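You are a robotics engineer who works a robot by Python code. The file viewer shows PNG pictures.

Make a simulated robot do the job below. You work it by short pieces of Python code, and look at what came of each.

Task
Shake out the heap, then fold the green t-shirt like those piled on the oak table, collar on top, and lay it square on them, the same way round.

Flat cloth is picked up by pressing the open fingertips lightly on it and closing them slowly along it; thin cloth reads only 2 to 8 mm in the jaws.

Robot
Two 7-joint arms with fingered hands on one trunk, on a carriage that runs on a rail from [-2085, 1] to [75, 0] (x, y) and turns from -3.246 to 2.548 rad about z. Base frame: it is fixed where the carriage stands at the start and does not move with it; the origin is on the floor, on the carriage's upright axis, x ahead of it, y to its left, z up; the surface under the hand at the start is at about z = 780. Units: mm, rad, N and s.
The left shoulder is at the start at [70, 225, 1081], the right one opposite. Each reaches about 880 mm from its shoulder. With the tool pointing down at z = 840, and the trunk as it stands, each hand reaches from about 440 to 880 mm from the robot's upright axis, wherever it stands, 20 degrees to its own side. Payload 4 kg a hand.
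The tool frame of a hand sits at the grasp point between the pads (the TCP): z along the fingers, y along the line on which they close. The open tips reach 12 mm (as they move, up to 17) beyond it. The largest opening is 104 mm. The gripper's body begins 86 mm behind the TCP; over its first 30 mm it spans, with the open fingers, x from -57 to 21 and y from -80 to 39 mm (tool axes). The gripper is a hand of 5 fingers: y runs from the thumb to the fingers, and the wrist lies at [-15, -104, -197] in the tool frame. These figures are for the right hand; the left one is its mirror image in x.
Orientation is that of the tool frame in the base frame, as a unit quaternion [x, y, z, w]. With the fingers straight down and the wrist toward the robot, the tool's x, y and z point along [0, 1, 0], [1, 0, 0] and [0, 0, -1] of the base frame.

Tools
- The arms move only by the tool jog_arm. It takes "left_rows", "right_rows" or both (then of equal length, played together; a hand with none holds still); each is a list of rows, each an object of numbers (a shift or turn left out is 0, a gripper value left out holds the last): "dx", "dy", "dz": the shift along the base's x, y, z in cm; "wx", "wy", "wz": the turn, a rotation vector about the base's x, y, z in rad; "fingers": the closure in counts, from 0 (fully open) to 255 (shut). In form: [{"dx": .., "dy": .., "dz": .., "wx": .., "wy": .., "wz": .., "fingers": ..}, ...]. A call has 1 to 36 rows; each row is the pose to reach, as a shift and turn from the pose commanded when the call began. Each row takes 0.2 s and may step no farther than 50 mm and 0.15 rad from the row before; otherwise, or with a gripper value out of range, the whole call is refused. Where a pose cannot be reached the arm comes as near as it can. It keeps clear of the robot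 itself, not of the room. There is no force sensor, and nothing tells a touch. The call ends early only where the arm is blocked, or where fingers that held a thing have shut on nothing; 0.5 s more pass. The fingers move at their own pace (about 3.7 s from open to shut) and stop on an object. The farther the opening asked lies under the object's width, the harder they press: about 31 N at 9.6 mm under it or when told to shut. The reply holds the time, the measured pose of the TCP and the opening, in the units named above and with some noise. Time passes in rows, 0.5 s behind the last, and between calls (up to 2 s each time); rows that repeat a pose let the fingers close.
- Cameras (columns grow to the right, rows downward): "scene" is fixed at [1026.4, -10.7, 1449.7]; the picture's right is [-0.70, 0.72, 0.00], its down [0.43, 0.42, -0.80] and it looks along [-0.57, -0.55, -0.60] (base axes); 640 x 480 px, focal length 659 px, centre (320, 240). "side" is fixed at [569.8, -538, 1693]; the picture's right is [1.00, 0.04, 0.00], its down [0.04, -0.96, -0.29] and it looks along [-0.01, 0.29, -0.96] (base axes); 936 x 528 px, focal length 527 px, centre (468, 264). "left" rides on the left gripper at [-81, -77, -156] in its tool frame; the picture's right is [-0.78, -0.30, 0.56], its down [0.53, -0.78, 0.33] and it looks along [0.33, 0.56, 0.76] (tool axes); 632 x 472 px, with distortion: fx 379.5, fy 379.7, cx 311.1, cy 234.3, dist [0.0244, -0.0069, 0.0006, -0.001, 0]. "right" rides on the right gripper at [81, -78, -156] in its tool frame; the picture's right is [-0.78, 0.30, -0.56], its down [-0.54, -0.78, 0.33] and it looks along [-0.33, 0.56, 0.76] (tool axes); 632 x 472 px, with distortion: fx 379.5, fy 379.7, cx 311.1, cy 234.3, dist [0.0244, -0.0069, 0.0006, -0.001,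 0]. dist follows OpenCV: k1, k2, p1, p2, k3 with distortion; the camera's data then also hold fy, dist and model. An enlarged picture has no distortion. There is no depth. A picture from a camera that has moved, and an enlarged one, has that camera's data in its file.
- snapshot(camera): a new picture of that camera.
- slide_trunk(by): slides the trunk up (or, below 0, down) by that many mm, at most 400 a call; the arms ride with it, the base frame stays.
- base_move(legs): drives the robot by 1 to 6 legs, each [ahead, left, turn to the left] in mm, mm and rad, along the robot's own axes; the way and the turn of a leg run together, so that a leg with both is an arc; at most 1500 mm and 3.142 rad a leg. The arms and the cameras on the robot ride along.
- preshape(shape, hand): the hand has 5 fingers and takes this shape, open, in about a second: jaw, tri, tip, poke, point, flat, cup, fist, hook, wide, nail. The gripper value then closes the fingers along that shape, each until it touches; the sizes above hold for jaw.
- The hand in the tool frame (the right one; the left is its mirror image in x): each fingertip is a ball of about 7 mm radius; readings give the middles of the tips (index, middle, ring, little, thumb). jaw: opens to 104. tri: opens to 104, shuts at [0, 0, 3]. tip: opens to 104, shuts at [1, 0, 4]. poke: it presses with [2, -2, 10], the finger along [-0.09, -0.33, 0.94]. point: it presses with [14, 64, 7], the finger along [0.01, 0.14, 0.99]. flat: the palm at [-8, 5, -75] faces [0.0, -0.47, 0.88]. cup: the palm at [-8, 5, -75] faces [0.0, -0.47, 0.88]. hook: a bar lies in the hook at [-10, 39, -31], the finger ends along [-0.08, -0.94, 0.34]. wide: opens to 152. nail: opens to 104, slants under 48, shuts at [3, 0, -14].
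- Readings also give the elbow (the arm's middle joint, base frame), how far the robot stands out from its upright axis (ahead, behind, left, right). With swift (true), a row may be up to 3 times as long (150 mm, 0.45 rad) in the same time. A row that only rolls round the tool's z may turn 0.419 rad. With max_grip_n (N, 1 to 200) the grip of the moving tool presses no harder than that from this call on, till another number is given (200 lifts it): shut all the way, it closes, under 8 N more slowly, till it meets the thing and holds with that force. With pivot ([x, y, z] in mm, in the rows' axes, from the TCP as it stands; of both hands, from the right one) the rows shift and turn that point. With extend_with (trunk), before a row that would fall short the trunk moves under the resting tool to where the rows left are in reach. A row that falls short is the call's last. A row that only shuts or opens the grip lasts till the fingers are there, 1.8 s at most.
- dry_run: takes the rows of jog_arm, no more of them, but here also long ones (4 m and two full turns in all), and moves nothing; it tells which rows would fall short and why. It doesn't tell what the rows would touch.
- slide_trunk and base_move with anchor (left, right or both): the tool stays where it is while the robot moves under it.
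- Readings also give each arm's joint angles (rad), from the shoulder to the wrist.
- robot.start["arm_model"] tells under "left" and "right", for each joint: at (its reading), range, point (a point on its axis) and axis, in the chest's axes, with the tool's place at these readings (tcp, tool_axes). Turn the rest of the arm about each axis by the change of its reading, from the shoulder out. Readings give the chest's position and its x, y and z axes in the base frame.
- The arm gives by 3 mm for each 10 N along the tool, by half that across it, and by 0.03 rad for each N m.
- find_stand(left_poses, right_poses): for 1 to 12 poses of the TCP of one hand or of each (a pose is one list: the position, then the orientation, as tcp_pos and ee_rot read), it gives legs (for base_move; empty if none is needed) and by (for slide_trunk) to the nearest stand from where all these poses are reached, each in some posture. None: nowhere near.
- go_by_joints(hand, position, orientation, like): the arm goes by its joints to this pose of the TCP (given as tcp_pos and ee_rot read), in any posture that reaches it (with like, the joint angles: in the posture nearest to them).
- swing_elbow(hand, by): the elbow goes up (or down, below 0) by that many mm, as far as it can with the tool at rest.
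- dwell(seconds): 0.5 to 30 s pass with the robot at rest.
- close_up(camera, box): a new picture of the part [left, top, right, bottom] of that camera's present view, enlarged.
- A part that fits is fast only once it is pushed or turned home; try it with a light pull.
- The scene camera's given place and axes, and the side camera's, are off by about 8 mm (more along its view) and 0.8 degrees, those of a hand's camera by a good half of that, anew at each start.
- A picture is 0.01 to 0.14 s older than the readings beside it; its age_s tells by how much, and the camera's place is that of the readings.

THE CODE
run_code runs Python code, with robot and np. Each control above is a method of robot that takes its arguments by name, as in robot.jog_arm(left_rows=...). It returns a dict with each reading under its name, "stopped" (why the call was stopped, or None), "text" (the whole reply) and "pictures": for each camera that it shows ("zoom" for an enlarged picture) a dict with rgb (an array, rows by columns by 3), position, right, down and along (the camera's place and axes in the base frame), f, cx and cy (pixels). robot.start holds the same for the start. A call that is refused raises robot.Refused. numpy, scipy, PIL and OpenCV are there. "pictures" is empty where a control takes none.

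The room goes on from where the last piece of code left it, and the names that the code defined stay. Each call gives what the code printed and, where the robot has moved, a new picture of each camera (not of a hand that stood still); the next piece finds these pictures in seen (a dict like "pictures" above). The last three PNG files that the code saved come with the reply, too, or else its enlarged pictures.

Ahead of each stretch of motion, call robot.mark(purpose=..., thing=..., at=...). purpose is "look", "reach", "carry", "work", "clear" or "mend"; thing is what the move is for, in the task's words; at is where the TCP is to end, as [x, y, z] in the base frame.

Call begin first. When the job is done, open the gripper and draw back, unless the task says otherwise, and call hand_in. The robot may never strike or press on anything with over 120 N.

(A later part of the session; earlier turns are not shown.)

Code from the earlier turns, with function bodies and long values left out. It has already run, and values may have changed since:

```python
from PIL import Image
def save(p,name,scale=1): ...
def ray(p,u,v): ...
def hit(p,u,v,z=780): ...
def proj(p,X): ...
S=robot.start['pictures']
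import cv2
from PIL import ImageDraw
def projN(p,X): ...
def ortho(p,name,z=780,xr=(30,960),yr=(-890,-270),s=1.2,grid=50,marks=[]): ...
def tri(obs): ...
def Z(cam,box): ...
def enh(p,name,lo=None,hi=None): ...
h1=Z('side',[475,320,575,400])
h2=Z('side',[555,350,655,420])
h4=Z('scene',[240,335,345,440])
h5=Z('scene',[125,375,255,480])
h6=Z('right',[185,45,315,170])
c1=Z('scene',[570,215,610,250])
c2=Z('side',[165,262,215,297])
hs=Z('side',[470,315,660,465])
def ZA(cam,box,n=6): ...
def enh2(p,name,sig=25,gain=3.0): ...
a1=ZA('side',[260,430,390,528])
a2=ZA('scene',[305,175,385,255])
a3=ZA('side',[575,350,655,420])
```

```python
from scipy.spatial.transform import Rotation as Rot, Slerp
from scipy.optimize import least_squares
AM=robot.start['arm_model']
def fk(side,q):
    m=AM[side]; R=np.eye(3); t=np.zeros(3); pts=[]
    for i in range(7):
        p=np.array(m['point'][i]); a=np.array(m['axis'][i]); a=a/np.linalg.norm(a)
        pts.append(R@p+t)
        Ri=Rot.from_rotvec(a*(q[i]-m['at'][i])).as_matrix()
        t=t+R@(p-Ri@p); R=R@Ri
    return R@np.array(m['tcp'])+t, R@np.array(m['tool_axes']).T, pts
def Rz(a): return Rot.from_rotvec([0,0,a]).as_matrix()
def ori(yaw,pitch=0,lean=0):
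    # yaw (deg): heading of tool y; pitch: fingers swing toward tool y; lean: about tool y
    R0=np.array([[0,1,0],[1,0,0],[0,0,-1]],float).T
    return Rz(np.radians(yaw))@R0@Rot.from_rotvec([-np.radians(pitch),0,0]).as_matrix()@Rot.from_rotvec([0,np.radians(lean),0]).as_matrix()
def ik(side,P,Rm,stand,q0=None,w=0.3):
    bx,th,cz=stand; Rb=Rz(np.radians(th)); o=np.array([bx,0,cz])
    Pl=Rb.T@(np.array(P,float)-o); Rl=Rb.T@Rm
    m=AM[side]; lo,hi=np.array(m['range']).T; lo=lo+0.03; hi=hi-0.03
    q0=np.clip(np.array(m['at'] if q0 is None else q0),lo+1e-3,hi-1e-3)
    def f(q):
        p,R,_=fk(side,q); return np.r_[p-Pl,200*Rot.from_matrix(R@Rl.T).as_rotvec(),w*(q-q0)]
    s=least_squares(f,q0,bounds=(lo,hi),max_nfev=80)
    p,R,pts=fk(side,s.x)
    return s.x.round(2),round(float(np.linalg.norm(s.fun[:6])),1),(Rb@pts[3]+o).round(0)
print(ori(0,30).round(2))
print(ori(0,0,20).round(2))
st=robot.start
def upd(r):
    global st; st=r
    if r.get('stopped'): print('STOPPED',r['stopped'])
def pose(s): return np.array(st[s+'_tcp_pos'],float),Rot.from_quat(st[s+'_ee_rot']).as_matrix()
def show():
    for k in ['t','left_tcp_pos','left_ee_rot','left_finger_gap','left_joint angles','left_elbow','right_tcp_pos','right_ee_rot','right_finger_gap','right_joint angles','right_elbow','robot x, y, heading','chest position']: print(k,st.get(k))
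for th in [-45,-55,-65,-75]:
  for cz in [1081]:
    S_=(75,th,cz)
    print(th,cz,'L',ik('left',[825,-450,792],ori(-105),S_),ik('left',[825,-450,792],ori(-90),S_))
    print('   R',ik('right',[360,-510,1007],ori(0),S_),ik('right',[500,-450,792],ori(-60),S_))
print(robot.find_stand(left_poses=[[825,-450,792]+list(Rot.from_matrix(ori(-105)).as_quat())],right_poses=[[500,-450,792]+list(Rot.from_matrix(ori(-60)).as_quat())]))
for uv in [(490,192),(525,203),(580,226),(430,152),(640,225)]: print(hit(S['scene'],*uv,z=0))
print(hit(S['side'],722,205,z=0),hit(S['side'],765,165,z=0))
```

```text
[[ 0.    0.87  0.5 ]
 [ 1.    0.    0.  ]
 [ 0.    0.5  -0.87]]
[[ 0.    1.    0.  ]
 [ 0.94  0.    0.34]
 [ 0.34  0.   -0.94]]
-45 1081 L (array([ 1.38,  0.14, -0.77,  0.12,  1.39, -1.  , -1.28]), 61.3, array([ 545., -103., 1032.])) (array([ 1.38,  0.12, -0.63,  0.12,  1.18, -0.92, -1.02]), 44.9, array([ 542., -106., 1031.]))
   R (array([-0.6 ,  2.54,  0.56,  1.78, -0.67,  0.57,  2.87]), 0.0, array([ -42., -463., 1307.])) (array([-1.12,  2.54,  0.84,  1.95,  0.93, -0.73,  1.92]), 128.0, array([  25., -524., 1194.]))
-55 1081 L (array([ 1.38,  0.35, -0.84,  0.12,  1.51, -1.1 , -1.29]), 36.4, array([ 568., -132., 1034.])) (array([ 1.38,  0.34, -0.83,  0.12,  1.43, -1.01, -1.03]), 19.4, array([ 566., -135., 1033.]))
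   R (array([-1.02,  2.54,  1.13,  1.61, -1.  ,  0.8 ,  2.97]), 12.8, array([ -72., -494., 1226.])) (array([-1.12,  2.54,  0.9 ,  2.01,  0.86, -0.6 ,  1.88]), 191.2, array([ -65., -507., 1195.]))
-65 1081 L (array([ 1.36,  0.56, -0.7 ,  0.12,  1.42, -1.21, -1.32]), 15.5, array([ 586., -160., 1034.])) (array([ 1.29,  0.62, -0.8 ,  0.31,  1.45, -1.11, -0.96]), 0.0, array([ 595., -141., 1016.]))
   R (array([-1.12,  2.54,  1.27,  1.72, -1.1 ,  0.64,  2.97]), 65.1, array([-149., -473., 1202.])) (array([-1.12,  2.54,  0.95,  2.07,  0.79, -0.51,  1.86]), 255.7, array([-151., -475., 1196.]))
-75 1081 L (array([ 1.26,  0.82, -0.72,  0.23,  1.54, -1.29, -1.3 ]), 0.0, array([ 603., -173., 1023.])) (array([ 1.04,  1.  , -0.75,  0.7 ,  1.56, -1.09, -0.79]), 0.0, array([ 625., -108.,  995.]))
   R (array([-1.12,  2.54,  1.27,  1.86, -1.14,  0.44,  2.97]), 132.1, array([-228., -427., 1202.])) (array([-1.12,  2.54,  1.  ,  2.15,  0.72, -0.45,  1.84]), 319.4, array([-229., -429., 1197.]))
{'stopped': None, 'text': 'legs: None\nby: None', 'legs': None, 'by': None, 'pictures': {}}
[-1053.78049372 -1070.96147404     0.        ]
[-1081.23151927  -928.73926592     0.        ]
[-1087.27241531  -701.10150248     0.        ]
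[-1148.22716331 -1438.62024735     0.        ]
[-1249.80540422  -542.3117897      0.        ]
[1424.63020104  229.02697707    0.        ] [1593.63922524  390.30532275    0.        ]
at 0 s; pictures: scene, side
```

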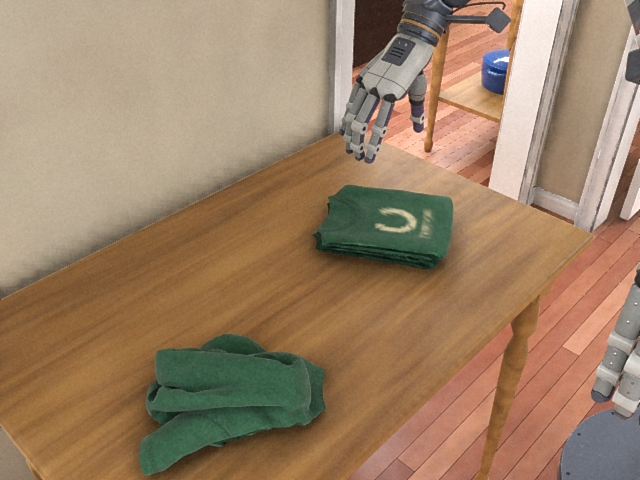

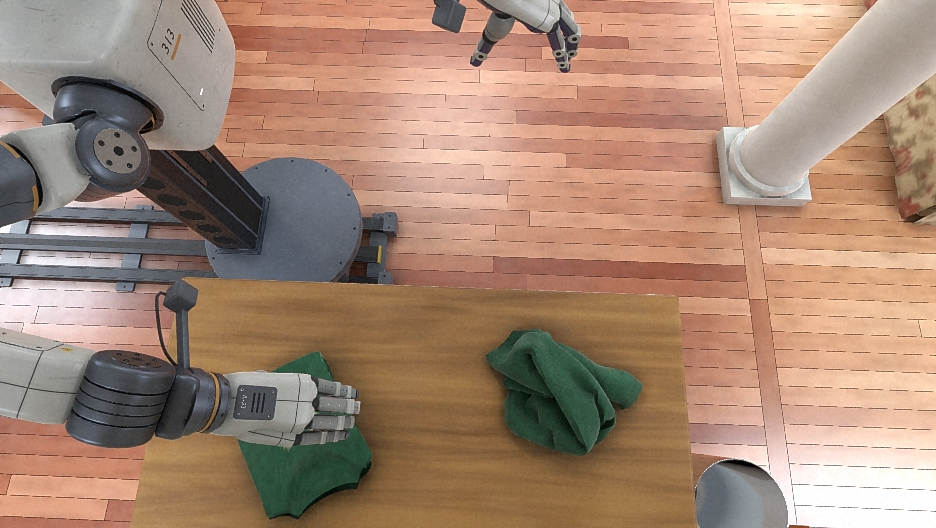

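```python
def ik_el(side,P,Rm,stand,q0,ez):
    bx,th,cz=stand; Rb=Rz(np.radians(th)); o=np.array([bx,0,cz])
    Pl=Rb.T@(np.array(P,float)-o); Rl=Rb.T@Rm
    m=AM[side]; lo,hi=np.array(m['range']).T
    q0=np.clip(np.array(q0),lo+1e-3,hi-1e-3)
    def f(q):
        p,R,pts=fk(side,q); return np.r_[p-Pl,200*Rot.from_matrix(R@Rl.T).as_rotvec(),0.3*(pts[3][2]+cz-ez),0.1*(q-q0)]
    s=least_squares(f,q0,bounds=(lo,hi),max_nfev=80)
    p,R,pts=fk(side,s.x)
    return s.x.round(2),round(float(np.linalg.norm(s.fun[:6])),1),(Rb@pts[3]+o).round(0)
q=AM['right']['at']
for ez in range(1300,880,-40):
    r=ik_el('right',[360,-510,1007],ori(0),(0,0,1081),q,ez); q=r[0]; print(ez,r)
QN=np.array([0.9,0.6,-0.8,1.2,0.8,-1.2,0.0])
for th in [0,-20,-40,-60,-70]:
    print(th,ik('right',[360,-510,1007],ori(0),(75,th,1081),QN))
q=AM['left']['at']
for th in [0,-20,-40,-60,-70]:
    r=ik('left',[620,-70,1103],ori(0),(75*th/-70,th,1081),q); q=r[0]; print(th,r)
```

```text
1300 (array([ 0.54,  2.42, -0.78,  2.06, -0.77,  0.6 ,  2.87]), 0.0, array([ -44., -460., 1300.]))
1260 (array([ 0.67,  2.32, -0.78,  2.06, -0.95,  0.71,  3.  ]), 1.5, array([ -57., -483., 1264.]))
1220 (array([ 0.76,  2.27, -0.81,  2.04, -1.  ,  0.78,  3.  ]), 7.6, array([ -63., -495., 1240.]))
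1180 (array([ 0.88,  2.21, -0.85,  2.03, -1.05,  0.85,  3.  ]), 13.8, array([ -68., -507., 1213.]))
1140 (array([ 1.01,  2.15, -0.91,  2.01, -1.11,  0.94,  3.  ]), 20.0, array([ -71., -518., 1183.]))
1100 (array([ 1.19,  2.09, -1.  ,  2.  , -1.17,  1.03,  3.  ]), 26.1, array([ -70., -528., 1149.]))
1060 (array([ 1.42,  2.04, -1.12,  1.99, -1.25,  1.14,  3.  ]), 32.1, array([ -65., -537., 1110.]))
1020 (array([ 1.74,  1.99, -1.31,  1.98, -1.34,  1.28,  3.  ]), 37.7, array([ -51., -543., 1066.]))
980 (array([ 2.35,  1.98, -1.71,  1.98, -1.51,  1.53,  3.  ]), 43.0, array([ -11., -545.,  997.]))
940 (array([ 2.97,  2.08, -2.07,  2.01, -1.74,  1.82,  3.  ]), 40.4, array([  53., -531.,  932.]))
900 (array([ 2.97,  2.1 , -2.06,  2.03, -1.75,  1.82,  3.  ]), 40.6, array([  52., -528.,  925.]))
0 (array([ 1.56,  2.21, -1.13,  2.18,  1.83, -1.27,  0.01]), 0.0, array([ -44., -508., 1092.]))
-20 (array([ 1.08,  1.6 , -0.68,  2.08,  1.68, -1.27,  0.17]), 0.0, array([ -44., -558., 1094.]))
-40 (array([ 1.13,  0.76, -0.54,  1.85,  1.3 , -1.68,  0.12]), 0.0, array([  20., -543.,  988.]))
-60 (array([ 1.3 ,  0.28, -0.75,  1.53,  1.22, -1.62, -0.04]), 0.0, array([   6., -493., 1005.]))
-70 (array([ 1.35,  0.04, -0.8 ,  1.33,  1.19, -1.58, -0.15]), 0.0, array([   3., -457., 1019.]))
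0 (array([ 1.81,  0.02, -1.21,  1.18,  1.05, -1.71,  1.05]), 0.0, array([ 399.,  212., 1167.]))
-20 (array([ 1.78,  0.51, -1.18,  1.64,  1.11, -1.94,  1.27]), 0.0, array([ 495.,  228., 1151.]))
-40 (array([ 2.06,  1.04, -1.45,  1.98,  1.34, -1.98,  1.47]), 0.0, array([ 550.,  237., 1173.]))
-60 (array([ 0.53,  2.02,  0.06,  2.22,  1.61, -1.8 ,  1.52]), 0.0, array([ 530.,  255., 1219.]))
-70 (array([ 0.98,  2.22, -0.35,  2.3 ,  1.67, -1.79,  1.45]), 0.0, array([ 515.,  252., 1208.]))
at 0 s; pictures: none, as the robot has not moved
```

```python
from scipy.interpolate import PchipInterpolator
CMD={}
def sync(*sides):
    for s in sides or ('left','right'): CMD[s]=pose(s)
sync()
def cnt(gap): return int(np.clip(round(255*(1-gap/104)),0,255))
def mkpath(s,wps,n=None,step=42,rstep=0.125,ease=True):
    # wps: list of (pos,R or None); smooth curve from the commanded pose
    P=[CMD[s][0]]+[np.array(w[0],float) for w in wps]; Rs=[CMD[s][1]]
    for w in wps: Rs.append(Rs[-1] if w[1] is None else w[1])
    c=[0]
    for i in range(1,len(P)):
        c.append(c[-1]+max(np.linalg.norm(P[i]-P[i-1])/step,Rot.from_matrix(Rs[i]@Rs[i-1].T).magnitude()/rstep,0.3))
    c=np.array(c); f=PchipInterpolator(c,np.array(P)); sl=Slerp(c,Rot.from_matrix(Rs))
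    def gen(n):
        v=np.ones(n)
        if ease and n>=5: v[0]=.5;v[-1]=.4;v[-2]=.75
        t=np.clip(np.cumsum(v)/v.sum()*c[-1],0,c[-1]); return [(f(x),sl(x).as_matrix()) for x in t]
    if n: return gen(n)
    n=int(np.ceil(c[-1]+(1.35 if ease and c[-1]>3 else 0)))
    while True:
        L=gen(n); Q=[CMD[s]]+L
        if all(np.linalg.norm(b[0]-a[0])<49 and Rot.from_matrix(b[1]@a[1].T).magnitude()<0.147 for a,b in zip(Q,Q[1:])): return L
        n+=1
def torows(s,L,fing=None):
    p0,R0=CMD[s]; rows=[]
    for i,(p,R) in enumerate(L):
        d=(np.array(p)-p0)/10; w=Rot.from_matrix(R@R0.T).as_rotvec()
        r=dict(dx=float(d[0]),dy=float(d[1]),dz=float(d[2]),wx=float(w[0]),wy=float(w[1]),wz=float(w[2]))
        if fing is not None:
            g=fing[i] if hasattr(fing,'__len__') else fing
            if g is not None: r['fingers']=int(g)
        rows.append(r)
    return rows
LOG=[]
def play(L=None,R=None,fl=None,fr=None,dry=False,**kw):
    a={}
    if L: a['left_rows']=torows('left',L,fl)
    if R: a['right_rows']=torows('right',R,fr)
    if dry: print(robot.dry_run(**a)['text']); return
    r=robot.jog_arm(**a,**kw); upd(r); LOG.append(r)
    for s,X in (('left',L),('right',R)):
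        if X:
            CMD[s]=(np.array(X[-1][0],float),X[-1][1]); p,Rm=pose(s)
            print(s,'at',p,'err',(p-CMD[s][0]).round(1),'rot err',round(Rot.from_matrix(Rm@CMD[s][1].T).magnitude(),3),'gap',r[s+'_finger_gap'])
    if r.get('stopped'): print(r['text'])
    return r
def go(l=None,r=None,fl=None,fr=None,dry=False,step=42,rstep=0.125,ease=True,**kw):
    L=mkpath('left',l,step=step,rstep=rstep,ease=ease) if l else None; R=mkpath('right',r,step=step,rstep=rstep,ease=ease) if r else None
    if L and R:
        n=max(len(L),len(R)); L=mkpath('left',l,n,step=step,rstep=rstep,ease=ease); R=mkpath('right',r,n,step=step,rstep=rstep,ease=ease)
    return play(L,R,fl,fr,dry,**kw)
robot.mark(purpose='reach',thing='green t-shirt (free sleeve of the heap)',at=[825,-452,860])
upd(robot.base_move(legs=[[75,0,0],[0,0,-0.52]])); print(st['text'])
if not st['stopped']:
    upd(robot.base_move(legs=[[0,0,-0.72]],anchor='left')); print(st['text'])
sync()
go(l=[([780,-440,940],ori(-80)),([825,-452,860],ori(-95))],fl=cnt(45),dry=True)
```

```text
t: 2.6
left_tcp_pos: [578.0, -371.3, 1102.6]
left_ee_rot: [0.866, 0.5, 0.0, -0.001]
left_finger_gap: 103.8
left_shape: jaw
left_fingertips: [[-5.3, 58.0, 3.0], [10.9, 59.0, 3.0], [28.0, 59.7, 0.7], [42.7, 57.0, -19.5], [-0.2, -58.4, 2.0]]
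left_joint angles: [1.806, 0.016, -1.21, 1.178, 1.054, -1.714, 1.049]
left_elbow: [527.0, -17.0, 1167.0]
right_tcp_pos: [132.3, -621.2, 1007.2]
right_ee_rot: [0.866, 0.499, 0.0, -0.002]
right_finger_gap: 103.8
right_shape: jaw
right_fingertips: [[5.9, 58.4, 2.9], [-10.9, 59.4, 4.1], [-27.6, 58.9, -0.5], [-43.3, 56.9, -19.0], [-0.2, -58.9, 1.8]]
right_joint angles: [0.485, 2.457, -0.778, 2.061, -0.674, 0.564, 2.794]
right_elbow: [-181.0, -372.0, 1313.0]
trunk travel left (down, up): [-576.0, 364.0]
robot x, y, heading: [75.9, -4.4, -0.522]
stands out: [700.0, 2120.0, 290.0, 1300.0]
chest position: [75.9, 0.3, 1081.2]
chest axes: [[0.8657, -0.5005, -0.0002], [0.5005, 0.8657, -0.0005], [0.0005, 0.0003, 1.0]]
t: 8.8
left_tcp_pos: [585.0, -361.3, 1102.7]
left_ee_rot: [0.861, 0.509, 0.0, 0.0]
left_finger_gap: 103.8
left_shape: jaw
left_fingertips: [[-5.3, 58.0, 3.0], [10.9, 59.0, 3.0], [28.0, 59.7, 0.7], [42.7, 57.0, -19.5], [-0.2, -58.4, 2.0]]
left_joint angles: [1.871, 1.054, -1.25, 1.874, 1.197, -2.011, 1.318]
left_elbow: [639.0, -56.0, 1141.0]
right_tcp_pos: [-281.7, -511.9, 1007.0]
right_ee_rot: [0.985, 0.172, 0.001, -0.002]
right_finger_gap: 103.8
right_shape: jaw
right_fingertips: [[5.9, 58.4, 2.9], [-10.9, 59.4, 4.1], [-27.6, 58.9, -0.5], [-43.3, 56.9, -19.0], [-0.2, -58.9, 1.8]]
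right_joint angles: [0.485, 2.457, -0.777, 2.061, -0.674, 0.565, 2.794]
right_elbow: [-361.0, -119.0, 1313.0]
trunk travel left (down, up): [-576.0, 364.0]
robot x, y, heading: [78.6, 1.3, -1.225]
stands out: [570.0, 930.0, 580.0, 2280.0]
chest position: [75.4, -0.1, 1080.9]
chest axes: [[0.34, -0.9404, -0.0001], [0.9404, 0.34, 0.0], [0.0, -0.0001, 1.0]]
every row is in reach
left fingertips at the last pose, as now bent (base frame): [[814.0, -509.0, 857.0], [831.0, -512.0, 856.0], [848.0, -514.0, 860.0], [863.0, -512.0, 879.0], [830.0, -393.0, 858.0]]
at 9 s; pictures: scene, right, left, side
```

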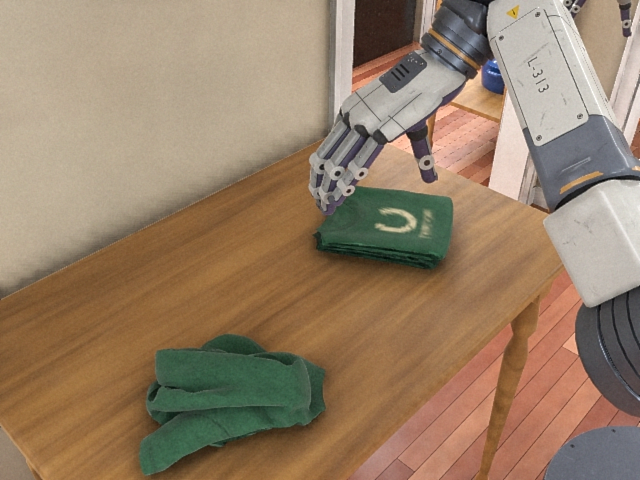

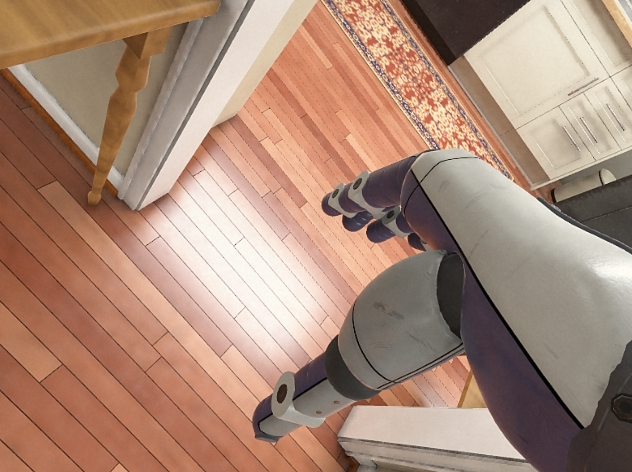

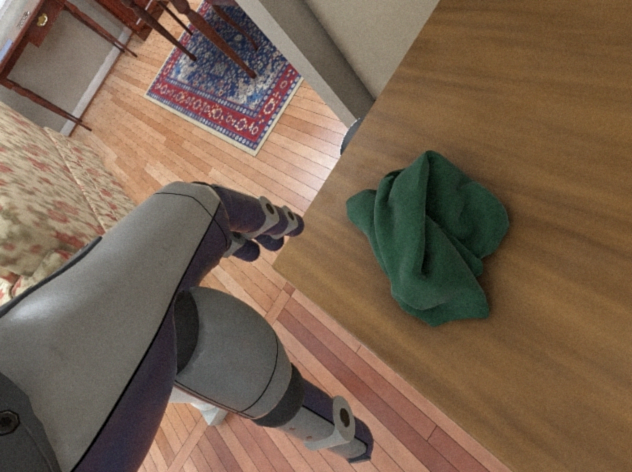

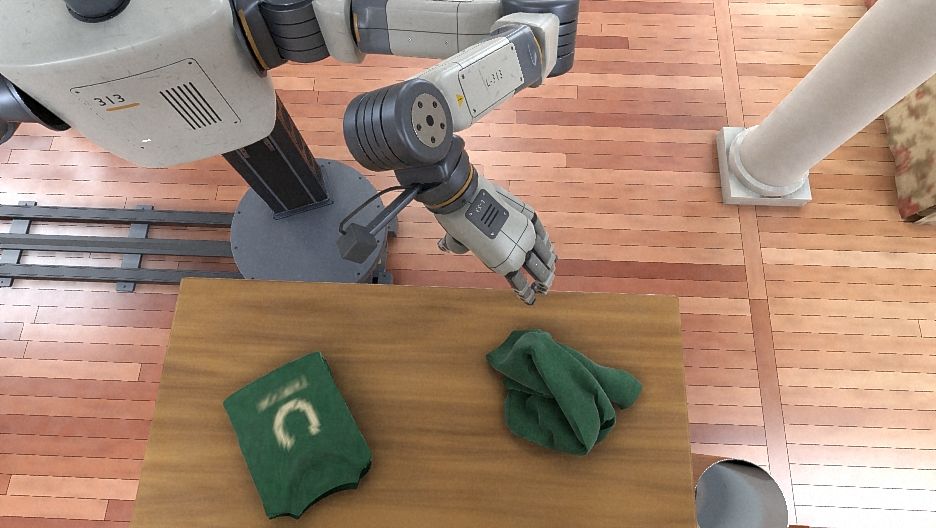

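```python
REF=dict(side=ZA('side',[200,335,400,528],3),scene=ZA('scene',[290,160,480,300],3),side_full=seen['side'],scene_full=seen['scene'])
def tipsW(s):
    p,R=pose(s); return p+np.array(st[s+'_fingertips'])@R.T
def overlay(p,pts,name,r=7):
    im=Image.fromarray(p['rgb'].astype(np.uint8)); d=ImageDraw.Draw(im)
    for X in pts:
        u,v=projN(p,np.array(X,float)); dist=(np.array(X)-p['position'])@p['along']; rr=r*p['f']/dist
        d.ellipse([u-rr,v-rr,u+rr,v+rr],outline=(255,0,0))
    im.save(name)
lh0=ZA('left',[330,130,530,340],2)
CAL0=dict(tips=tipsW('left'),side=Z('side',[430,220,590,320]),scene=Z('scene',[295,130,455,250]))
go(l=[([780,-440,940],ori(-80)),([825,-452,855],ori(-95))],fl=cnt(45)); show(); print(st['left_fingertips'])
CAL1=dict(tips=tipsW('left'),side=Z('side',[560,330,700,430]),scene=Z('scene',[90,350,260,480]))
overlay(CAL0['side'],CAL0['tips'],'c0.png');overlay(CAL1['side'],CAL1['tips'],'c1.png');overlay(CAL1['scene'],CAL1['tips'],'c2.png')
```

```text
left at [ 825.  -452.5  854.7] err [ 0.  -0.5 -0.3] rot err 0.002 gap 44.4
t 11.4
left_tcp_pos [825.0, -452.5, 854.7]
left_ee_rot [0.999, -0.044, -0.001, 0.0]
left_finger_gap 44.4
left_joint angles [1.396, 0.869, -1.173, 0.515, 1.782, -1.171, -0.908]
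left_elbow [622.0, -123.0, 1048.0]
right_tcp_pos [-281.7, -512.0, 1006.9]
right_ee_rot [0.985, 0.172, 0.001, -0.002]
right_finger_gap 103.8
right_joint angles [0.485, 2.459, -0.777, 2.061, -0.674, 0.565, 2.794]
right_elbow [-360.0, -119.0, 1313.0]
robot x, y, heading [78.6, 1.3, -1.225]
chest position [75.5, -0.2, 1080.9]
[[-5.9, 30.8, 3.1], [11.3, 29.3, 3.9], [26.7, 30.4, 0.0], [42.4, 31.7, -11.7], [0.0, -29.5, 3.0]]
at 11 s; pictures: scene, left, side, c0.png, c1.png, c2.png
```

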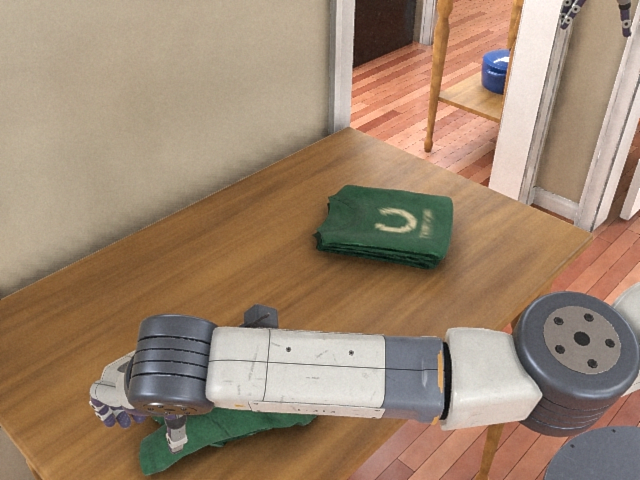

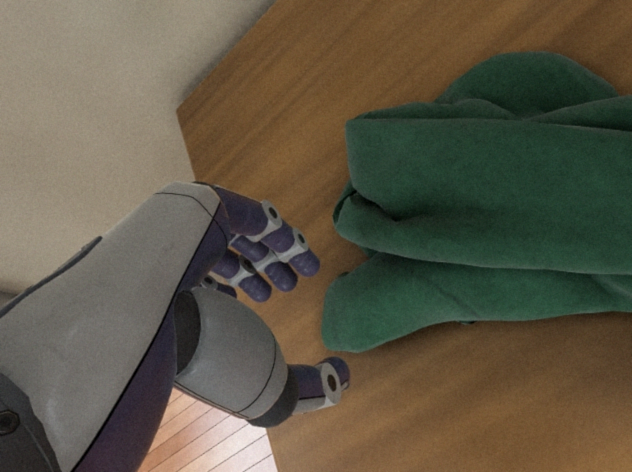

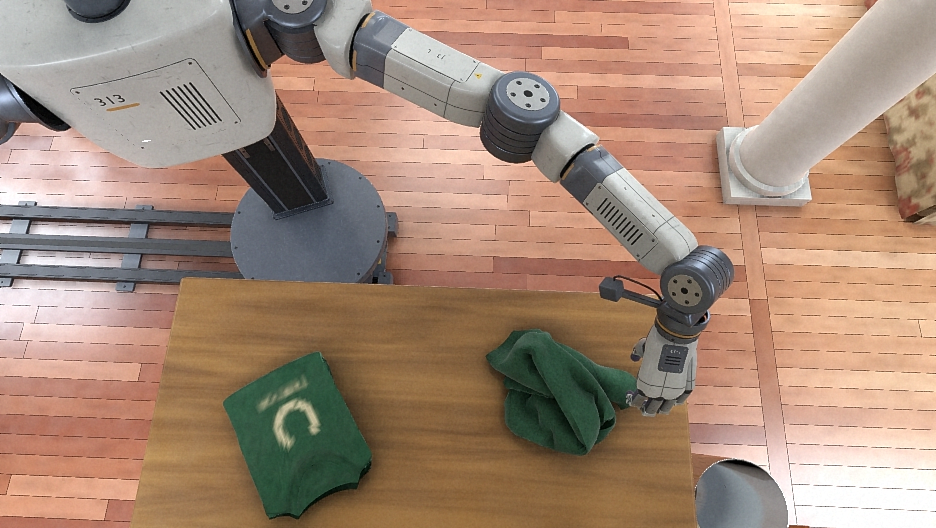

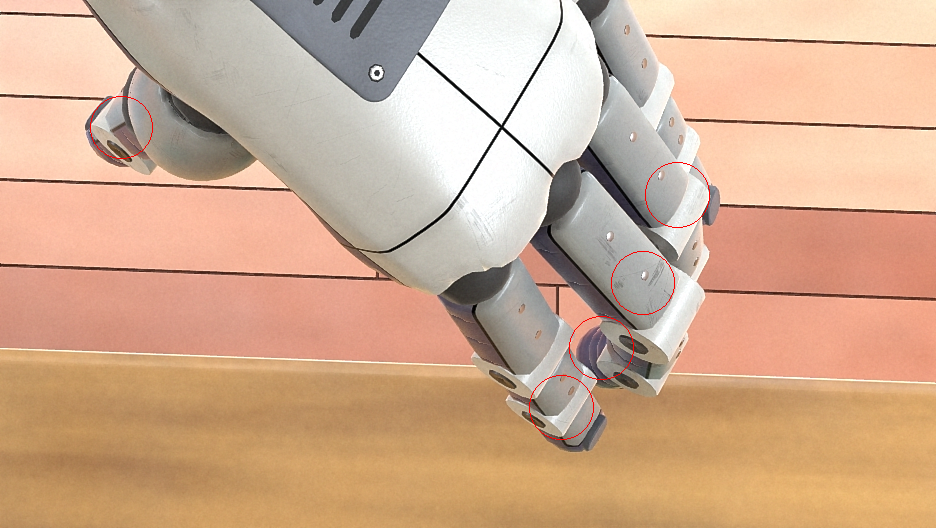

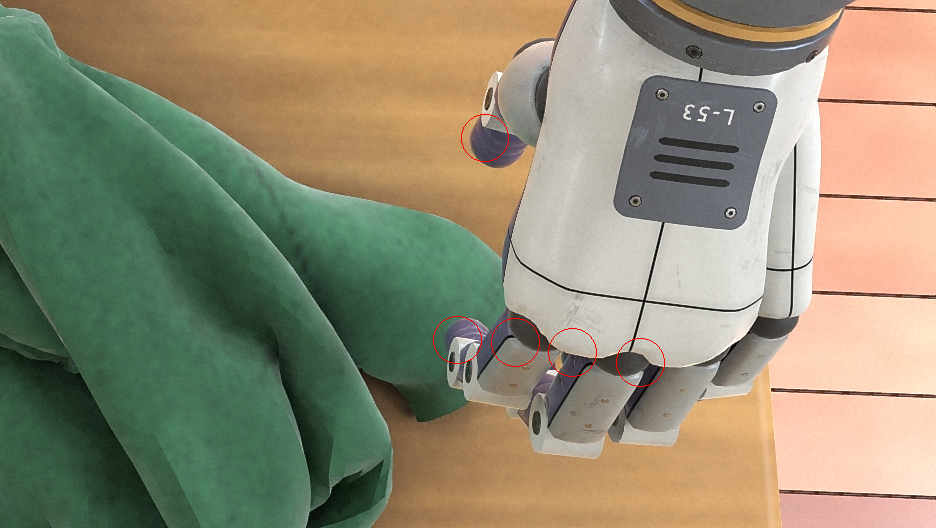

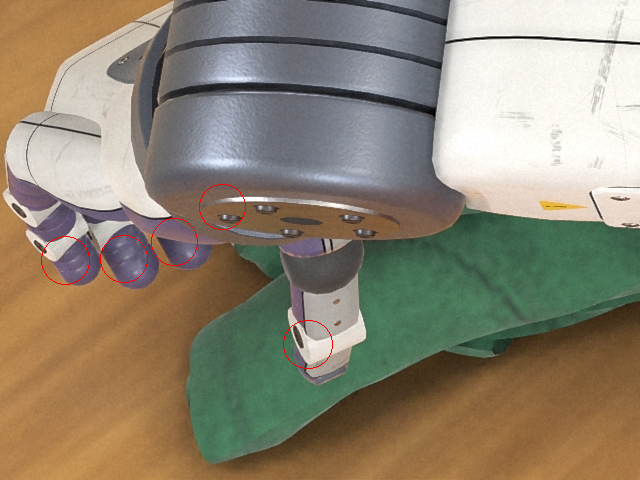

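```python
lh1=ZA('left',[280,190,540,390],2)
T=tipsW('left').copy(); T[:,2]-=64
overlay(lh1,T,'c0.png'); save(lh0,'c1.png')
ortho(lh1,'o1.png',z=790,xr=(720,900),yr=(-540,-380),s=4,grid=25,marks=T)
```

```text
at 11 s; pictures: c0.png, c1.png, o1.png
```

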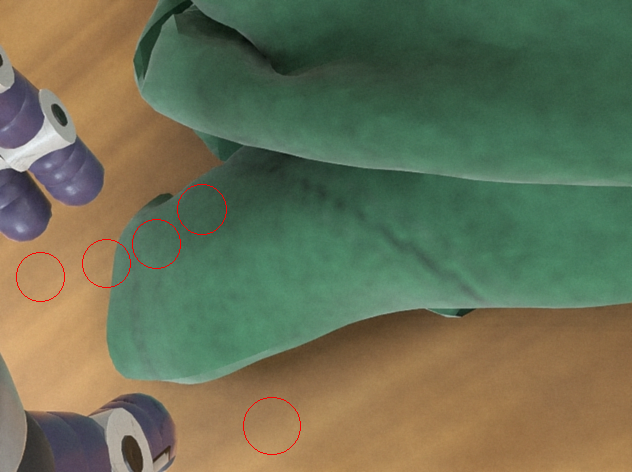

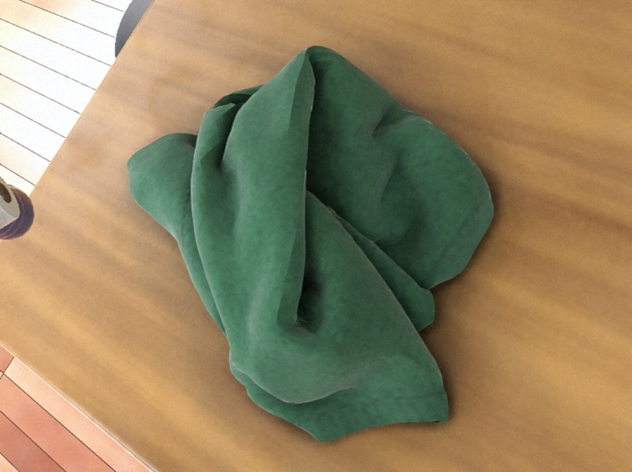

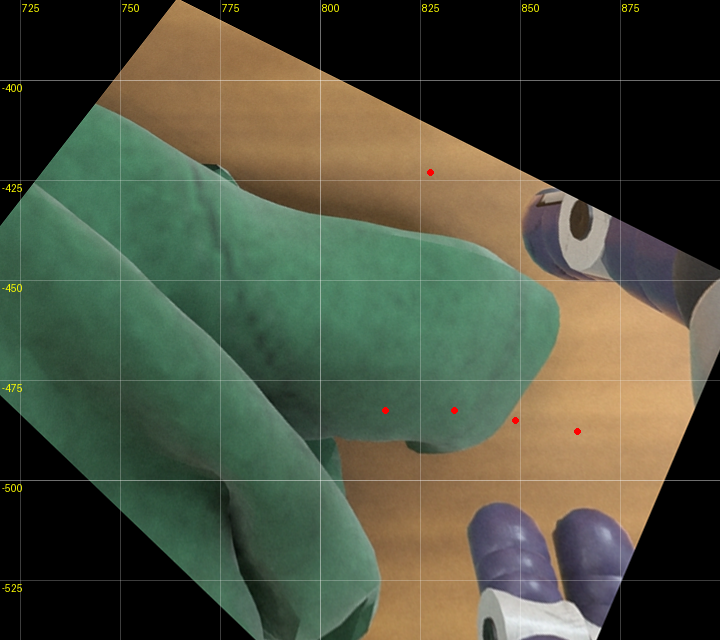

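```python
robot.mark(purpose='reach',thing='green t-shirt (sleeve)',at=[822,-447,791])
go(l=[([822,-447,791],None)],step=22)
print(st['left_fingertips'])
def close(sides,g0=45,n=10,**kw):
    f=[int(x) for x in np.linspace(cnt(g0),255,n+1)[1:]]+[255,255]
    return play([CMD['left']]*len(f) if 'l' in sides else None,[CMD['right']]*len(f) if 'r' in sides else None,f,f,**kw)
close('l'); print(st['left_fingertips'])
robot.mark(purpose='work',thing='green t-shirt (lift the heap to shake it out)',at=[800,-447,880])
go(l=[([800,-447,880],None)],step=30)
z=Z('left',[200,170,480,400])
```

```text
left at [ 821.7 -447.4  794.8] err [-0.3 -0.4  3.8] rot err 0.009 gap 44.4
[[-6.1, 29.4, 4.1], [11.3, 29.3, 3.9], [26.7, 30.4, 0.0], [42.4, 31.7, -11.7], [0.0, -29.5, 3.0]]
left at [ 820.8 -447.8  794.3] err [-1.2 -0.8  3.3] rot err 0.008 gap 8.1
[[-6.0, 14.6, 4.3], [11.5, 10.3, 2.2], [27.1, 8.1, -0.6], [43.3, 10.6, -11.9], [-1.5, 0.7, -2.3]]
left at [ 800.1 -446.9  880.6] err [0.1 0.1 0.6] rot err 0.002 gap 7.2
at 19 s; pictures: scene, left, side, 084_zoom.png
```

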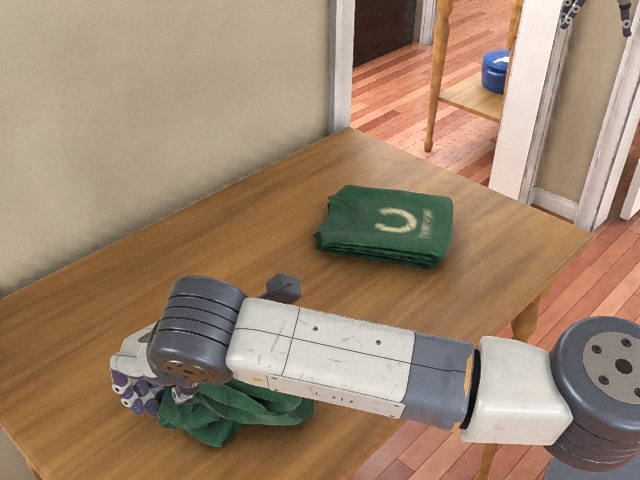

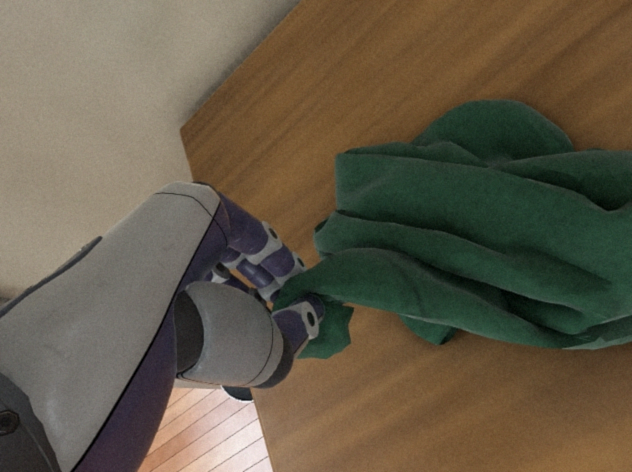

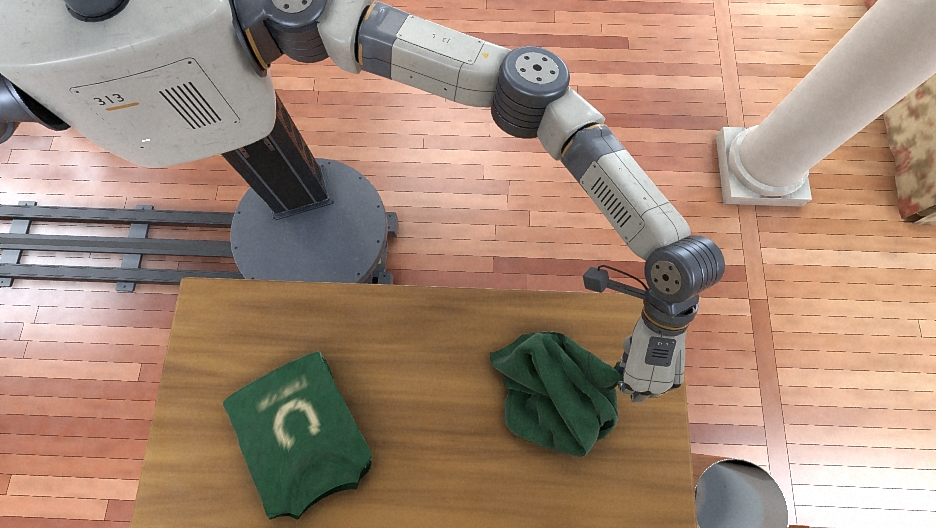

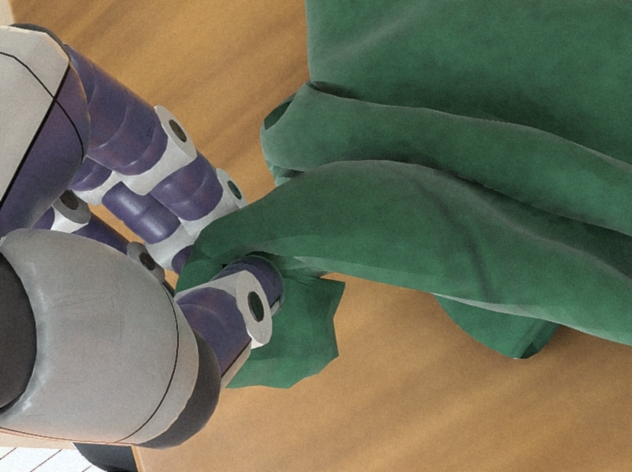

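```python
robot.mark(purpose='work',thing='green t-shirt (lift and shake out the heap)',at=[660,-500,1390])
W=[([740,-470,1080],ori(-88,18)),([660,-500,1390],ori(-75,50))]
go(l=W,dry=True)
go(l=W); show()
upd(robot.dwell(seconds=1.0))
```

```text
every row is in reach
left fingertips at the last pose, as now bent (base frame): [[662.0, -513.0, 1400.0], [674.0, -505.0, 1396.0], [687.0, -497.0, 1395.0], [701.0, -485.0, 1405.0], [659.0, -501.0, 1394.0]]
left at [ 659.7 -500.4 1390.3] err [-0.3 -0.4  0.3] rot err 0.004 gap 7.2
t 22.0
left_tcp_pos [659.7, -500.4, 1390.3]
left_ee_rot [0.899, 0.118, 0.055, 0.417]
left_finger_gap 7.2
left_joint angles [2.032, 0.911, -1.08, 1.26, 1.19, -1.002, 0.271]
left_elbow [619.0, -85.0, 1188.0]
right_tcp_pos [-281.8, -511.9, 1007.0]
right_ee_rot [0.985, 0.172, 0.001, -0.002]
right_finger_gap 103.8
right_joint angles [0.485, 2.459, -0.775, 2.059, -0.674, 0.567, 2.794]
right_elbow [-360.0, -119.0, 1312.9]
robot x, y, heading [78.6, 1.3, -1.225]
chest position [75.4, -0.1, 1080.3]
at 24 s; pictures: scene, left, side
```

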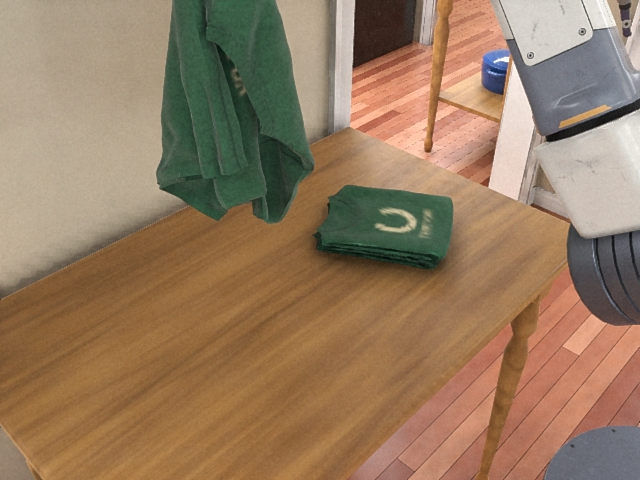

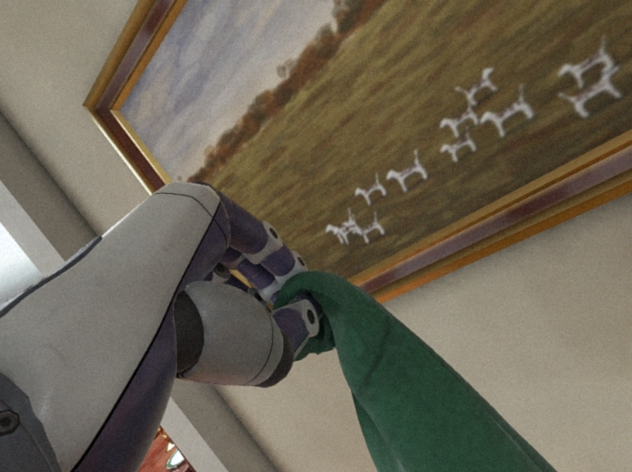

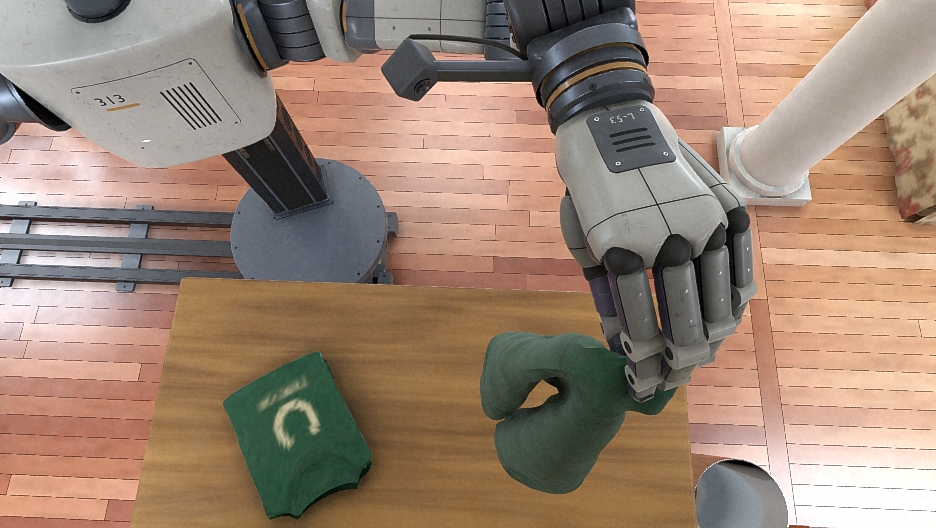

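```python
g1=ZA('scene',[90,0,400,232],2); g2=ZA('scene',[150,105,320,232],2); g3=ZA('side',[440,310,700,510],2)
enh(g1,'h1.png');enh(g2,'h2.png');enh(g3,'h3.png')
p=seen['scene']
def hity(p,u,v,y):
    o,d=ray(p,u,v); return (o+d*(y-o[1])/d[1]).round(0)
for uv in [(160,187),(218,221),(275,222),(313,165),(237,82),(205,178)]:
    print(uv,[hity(p,*uv,y) for y in (-450,-500,-550)])
```

```text
(160, 187) [array([ 773., -450., 1138.]), array([ 745., -500., 1103.]), array([ 716., -550., 1068.])]
(218, 221) [array([ 717., -450., 1073.]), array([ 681., -500., 1030.]), array([ 646., -550.,  987.])]
(275, 222) [array([ 643., -450., 1033.]), array([ 599., -500.,  986.]), array([ 555., -550.,  939.])]
(313, 165) [array([ 583., -450., 1080.]), array([ 533., -500., 1038.]), array([ 483., -550.,  995.])]
(237, 82) [array([ 679., -450., 1206.]), array([ 640., -500., 1178.]), array([ 600., -550., 1151.])]
(205, 178) [array([ 726., -450., 1126.]), array([ 691., -500., 1090.]), array([ 657., -550., 1053.])]
at 25 s; pictures: h1.png, h2.png, h3.png
```

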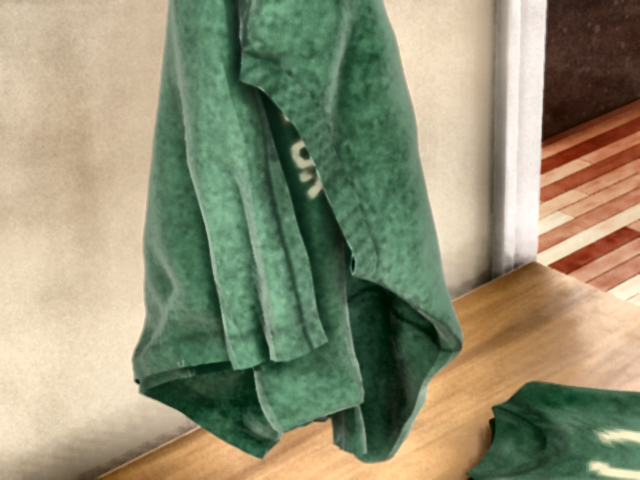

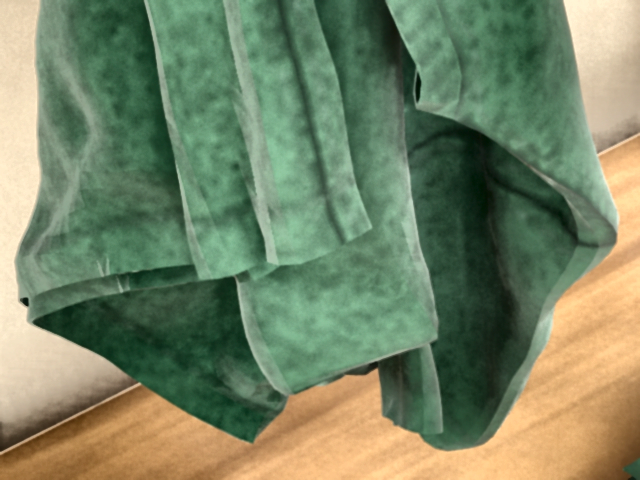

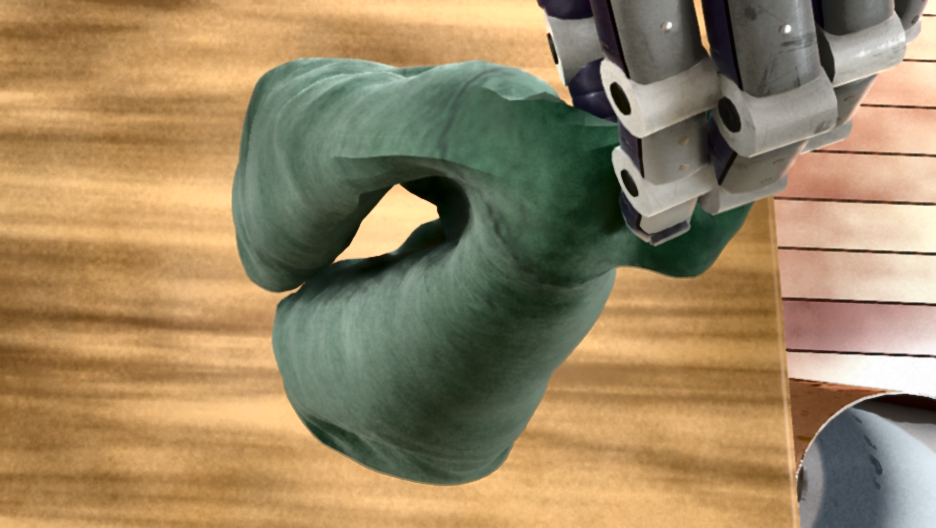

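```python
def epi(pa,uvs,pb,name,zs=range(900,1300,20)):
    im=Image.fromarray(pb['rgb'].astype(np.uint8)); d=ImageDraw.Draw(im)
    cols=['red','yellow','cyan','magenta','white','orange']
    for k,uv in enumerate(uvs):
        P=np.array([hit(pa,*uv,z) for z in zs]); u,v=projN(pb,P)
        d.line(list(zip(u,v)),fill=cols[k%6])
        for z,a,b in zip(zs,u,v):
            d.ellipse([a-2,b-2,a+2,b+2],fill=cols[k%6]); d.text((a+3,b),str(z),fill=cols[k%6])
    im.save(name)
epi(g2,[(617,243),(460,448),(420,108),(385,418),(253,440)],g3,'e1.png')
for z in [1000,1020,1040,1060]: print(hit(g2,617,243,z).round(),hit(g2,460,448,z-60).round())
```

```text
[ 495. -536. 1000.] [ 562. -548.  940.]
[ 519. -513. 1020.] [ 580. -527.  960.]
[ 542. -489. 1040.] [ 598. -506.  980.]
[ 566. -466. 1060.] [ 616. -485. 1000.]
at 25 s; pictures: e1.png
```

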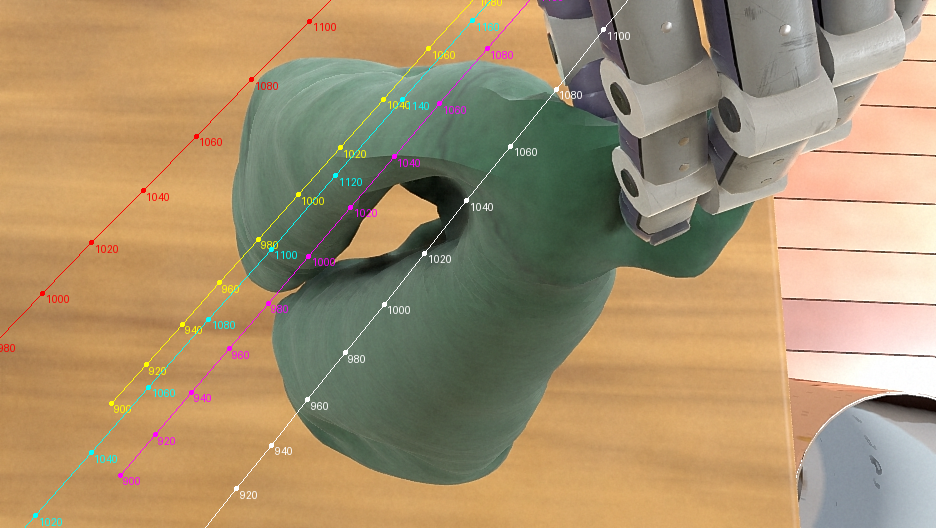

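```python
def frame(zdir,ydir):
    z=np.array(zdir,float); z/=np.linalg.norm(z); y=np.array(ydir,float); y-=z*(y@z); y/=np.linalg.norm(y)
    return np.column_stack([np.cross(y,z),y,z])
def hv(az,el=0): a,e=np.radians(az),np.radians(el); return np.array([np.cos(a)*np.cos(e),np.sin(a)*np.cos(e),np.sin(e)])
def stand(): return (st['chest position'][0],np.degrees(st['robot x, y, heading'][2]),st['chest position'][2])
QR=np.array([1.0,0.3,-0.6,1.2,0.5,-0.8,0.0])
for az in [-55,-45,-35]:
  Rg=frame(hv(az),hv(az-90))
  for d in [0,150]:
    P=np.array([487,-534,1025])-d*Rg[:,2]
    print(az,d,P.round(),ik('right',P,Rg,stand(),QR))
for yaw in [-40,-30,-20]:
    print(yaw,ik('left',[570,-510,1390],ori(yaw,50),stand(),st['left_joint angles']))
print(ik('right',[420,-560,1300],ori(-75,45),stand(),QR), ik('right',[420,-700,1200],ori(-65,45),stand(),QR),ik('right',[420,-330,800],ori(-70,10),stand(),QR))
go(l=[([570,-510,1390],ori(-35,50))],dry=True)
```

```text
-55 0 [ 487. -534. 1025.] (array([ 1.21, -0.37, -1.37,  1.14, -0.48, -1.76,  2.97]), 17.7, array([ 119., -368.,  974.]))
-55 150 [ 401. -411. 1025.] (array([ 0.81, -0.37, -1.3 ,  1.61, -1.02, -1.98,  2.61]), 7.1, array([  98., -309.,  871.]))
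-45 0 [ 487. -534. 1025.] (array([ 1.04, -0.37, -1.19,  1.2 , -0.7 , -1.58,  2.85]), 0.0, array([ 112., -350.,  931.]))
-45 150 [ 381. -428. 1025.] (array([ 0.52, -0.34, -1.11,  1.81, -1.17, -1.6 ,  2.42]), 0.0, array([  66., -252.,  812.]))
-35 0 [ 487. -534. 1025.] (array([ 0.8 , -0.37, -0.94,  1.36, -0.88, -1.26,  2.62]), 0.0, array([  96., -313.,  873.]))
-35 150 [ 364. -448. 1025.] (array([ 0.3 , -0.34, -0.91,  1.98, -1.09, -1.23,  2.22]), 0.0, array([  43., -198.,  782.]))
-40 (array([ 2.15,  0.62, -1.3 ,  1.44,  0.52, -1.6 ,  0.95]), 0.0, array([ 562., -152., 1243.]))
-30 (array([ 2.18,  0.53, -1.38,  1.35,  0.44, -1.72,  1.01]), 0.0, array([ 540., -169., 1258.]))
-20 (array([ 2.21,  0.43, -1.47,  1.23,  0.39, -1.82,  1.05]), 0.0, array([ 513., -187., 1271.]))
(array([ 1.76, -0.34, -0.76,  1.09, -0.06, -1.62,  0.83]), 0.0, array([ 112., -388., 1153.])) (array([ 1.49, -0.21, -0.65,  1.02, -0.07, -1.14,  0.68]), 0.0, array([  79., -424., 1070.])) (array([ 0.59, -0.37, -1.2 ,  1.61, -0.36, -1.85,  1.09]), 0.0, array([  81., -263.,  827.]))
every row is in reach
left fingertips at the last pose, as now bent (base frame): [[581.0, -519.0, 1400.0], [584.0, -505.0, 1396.0], [589.0, -490.0, 1395.0], [592.0, -473.0, 1405.0], [569.0, -512.0, 1395.0]]
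at 25 s; pictures: scene, side
```

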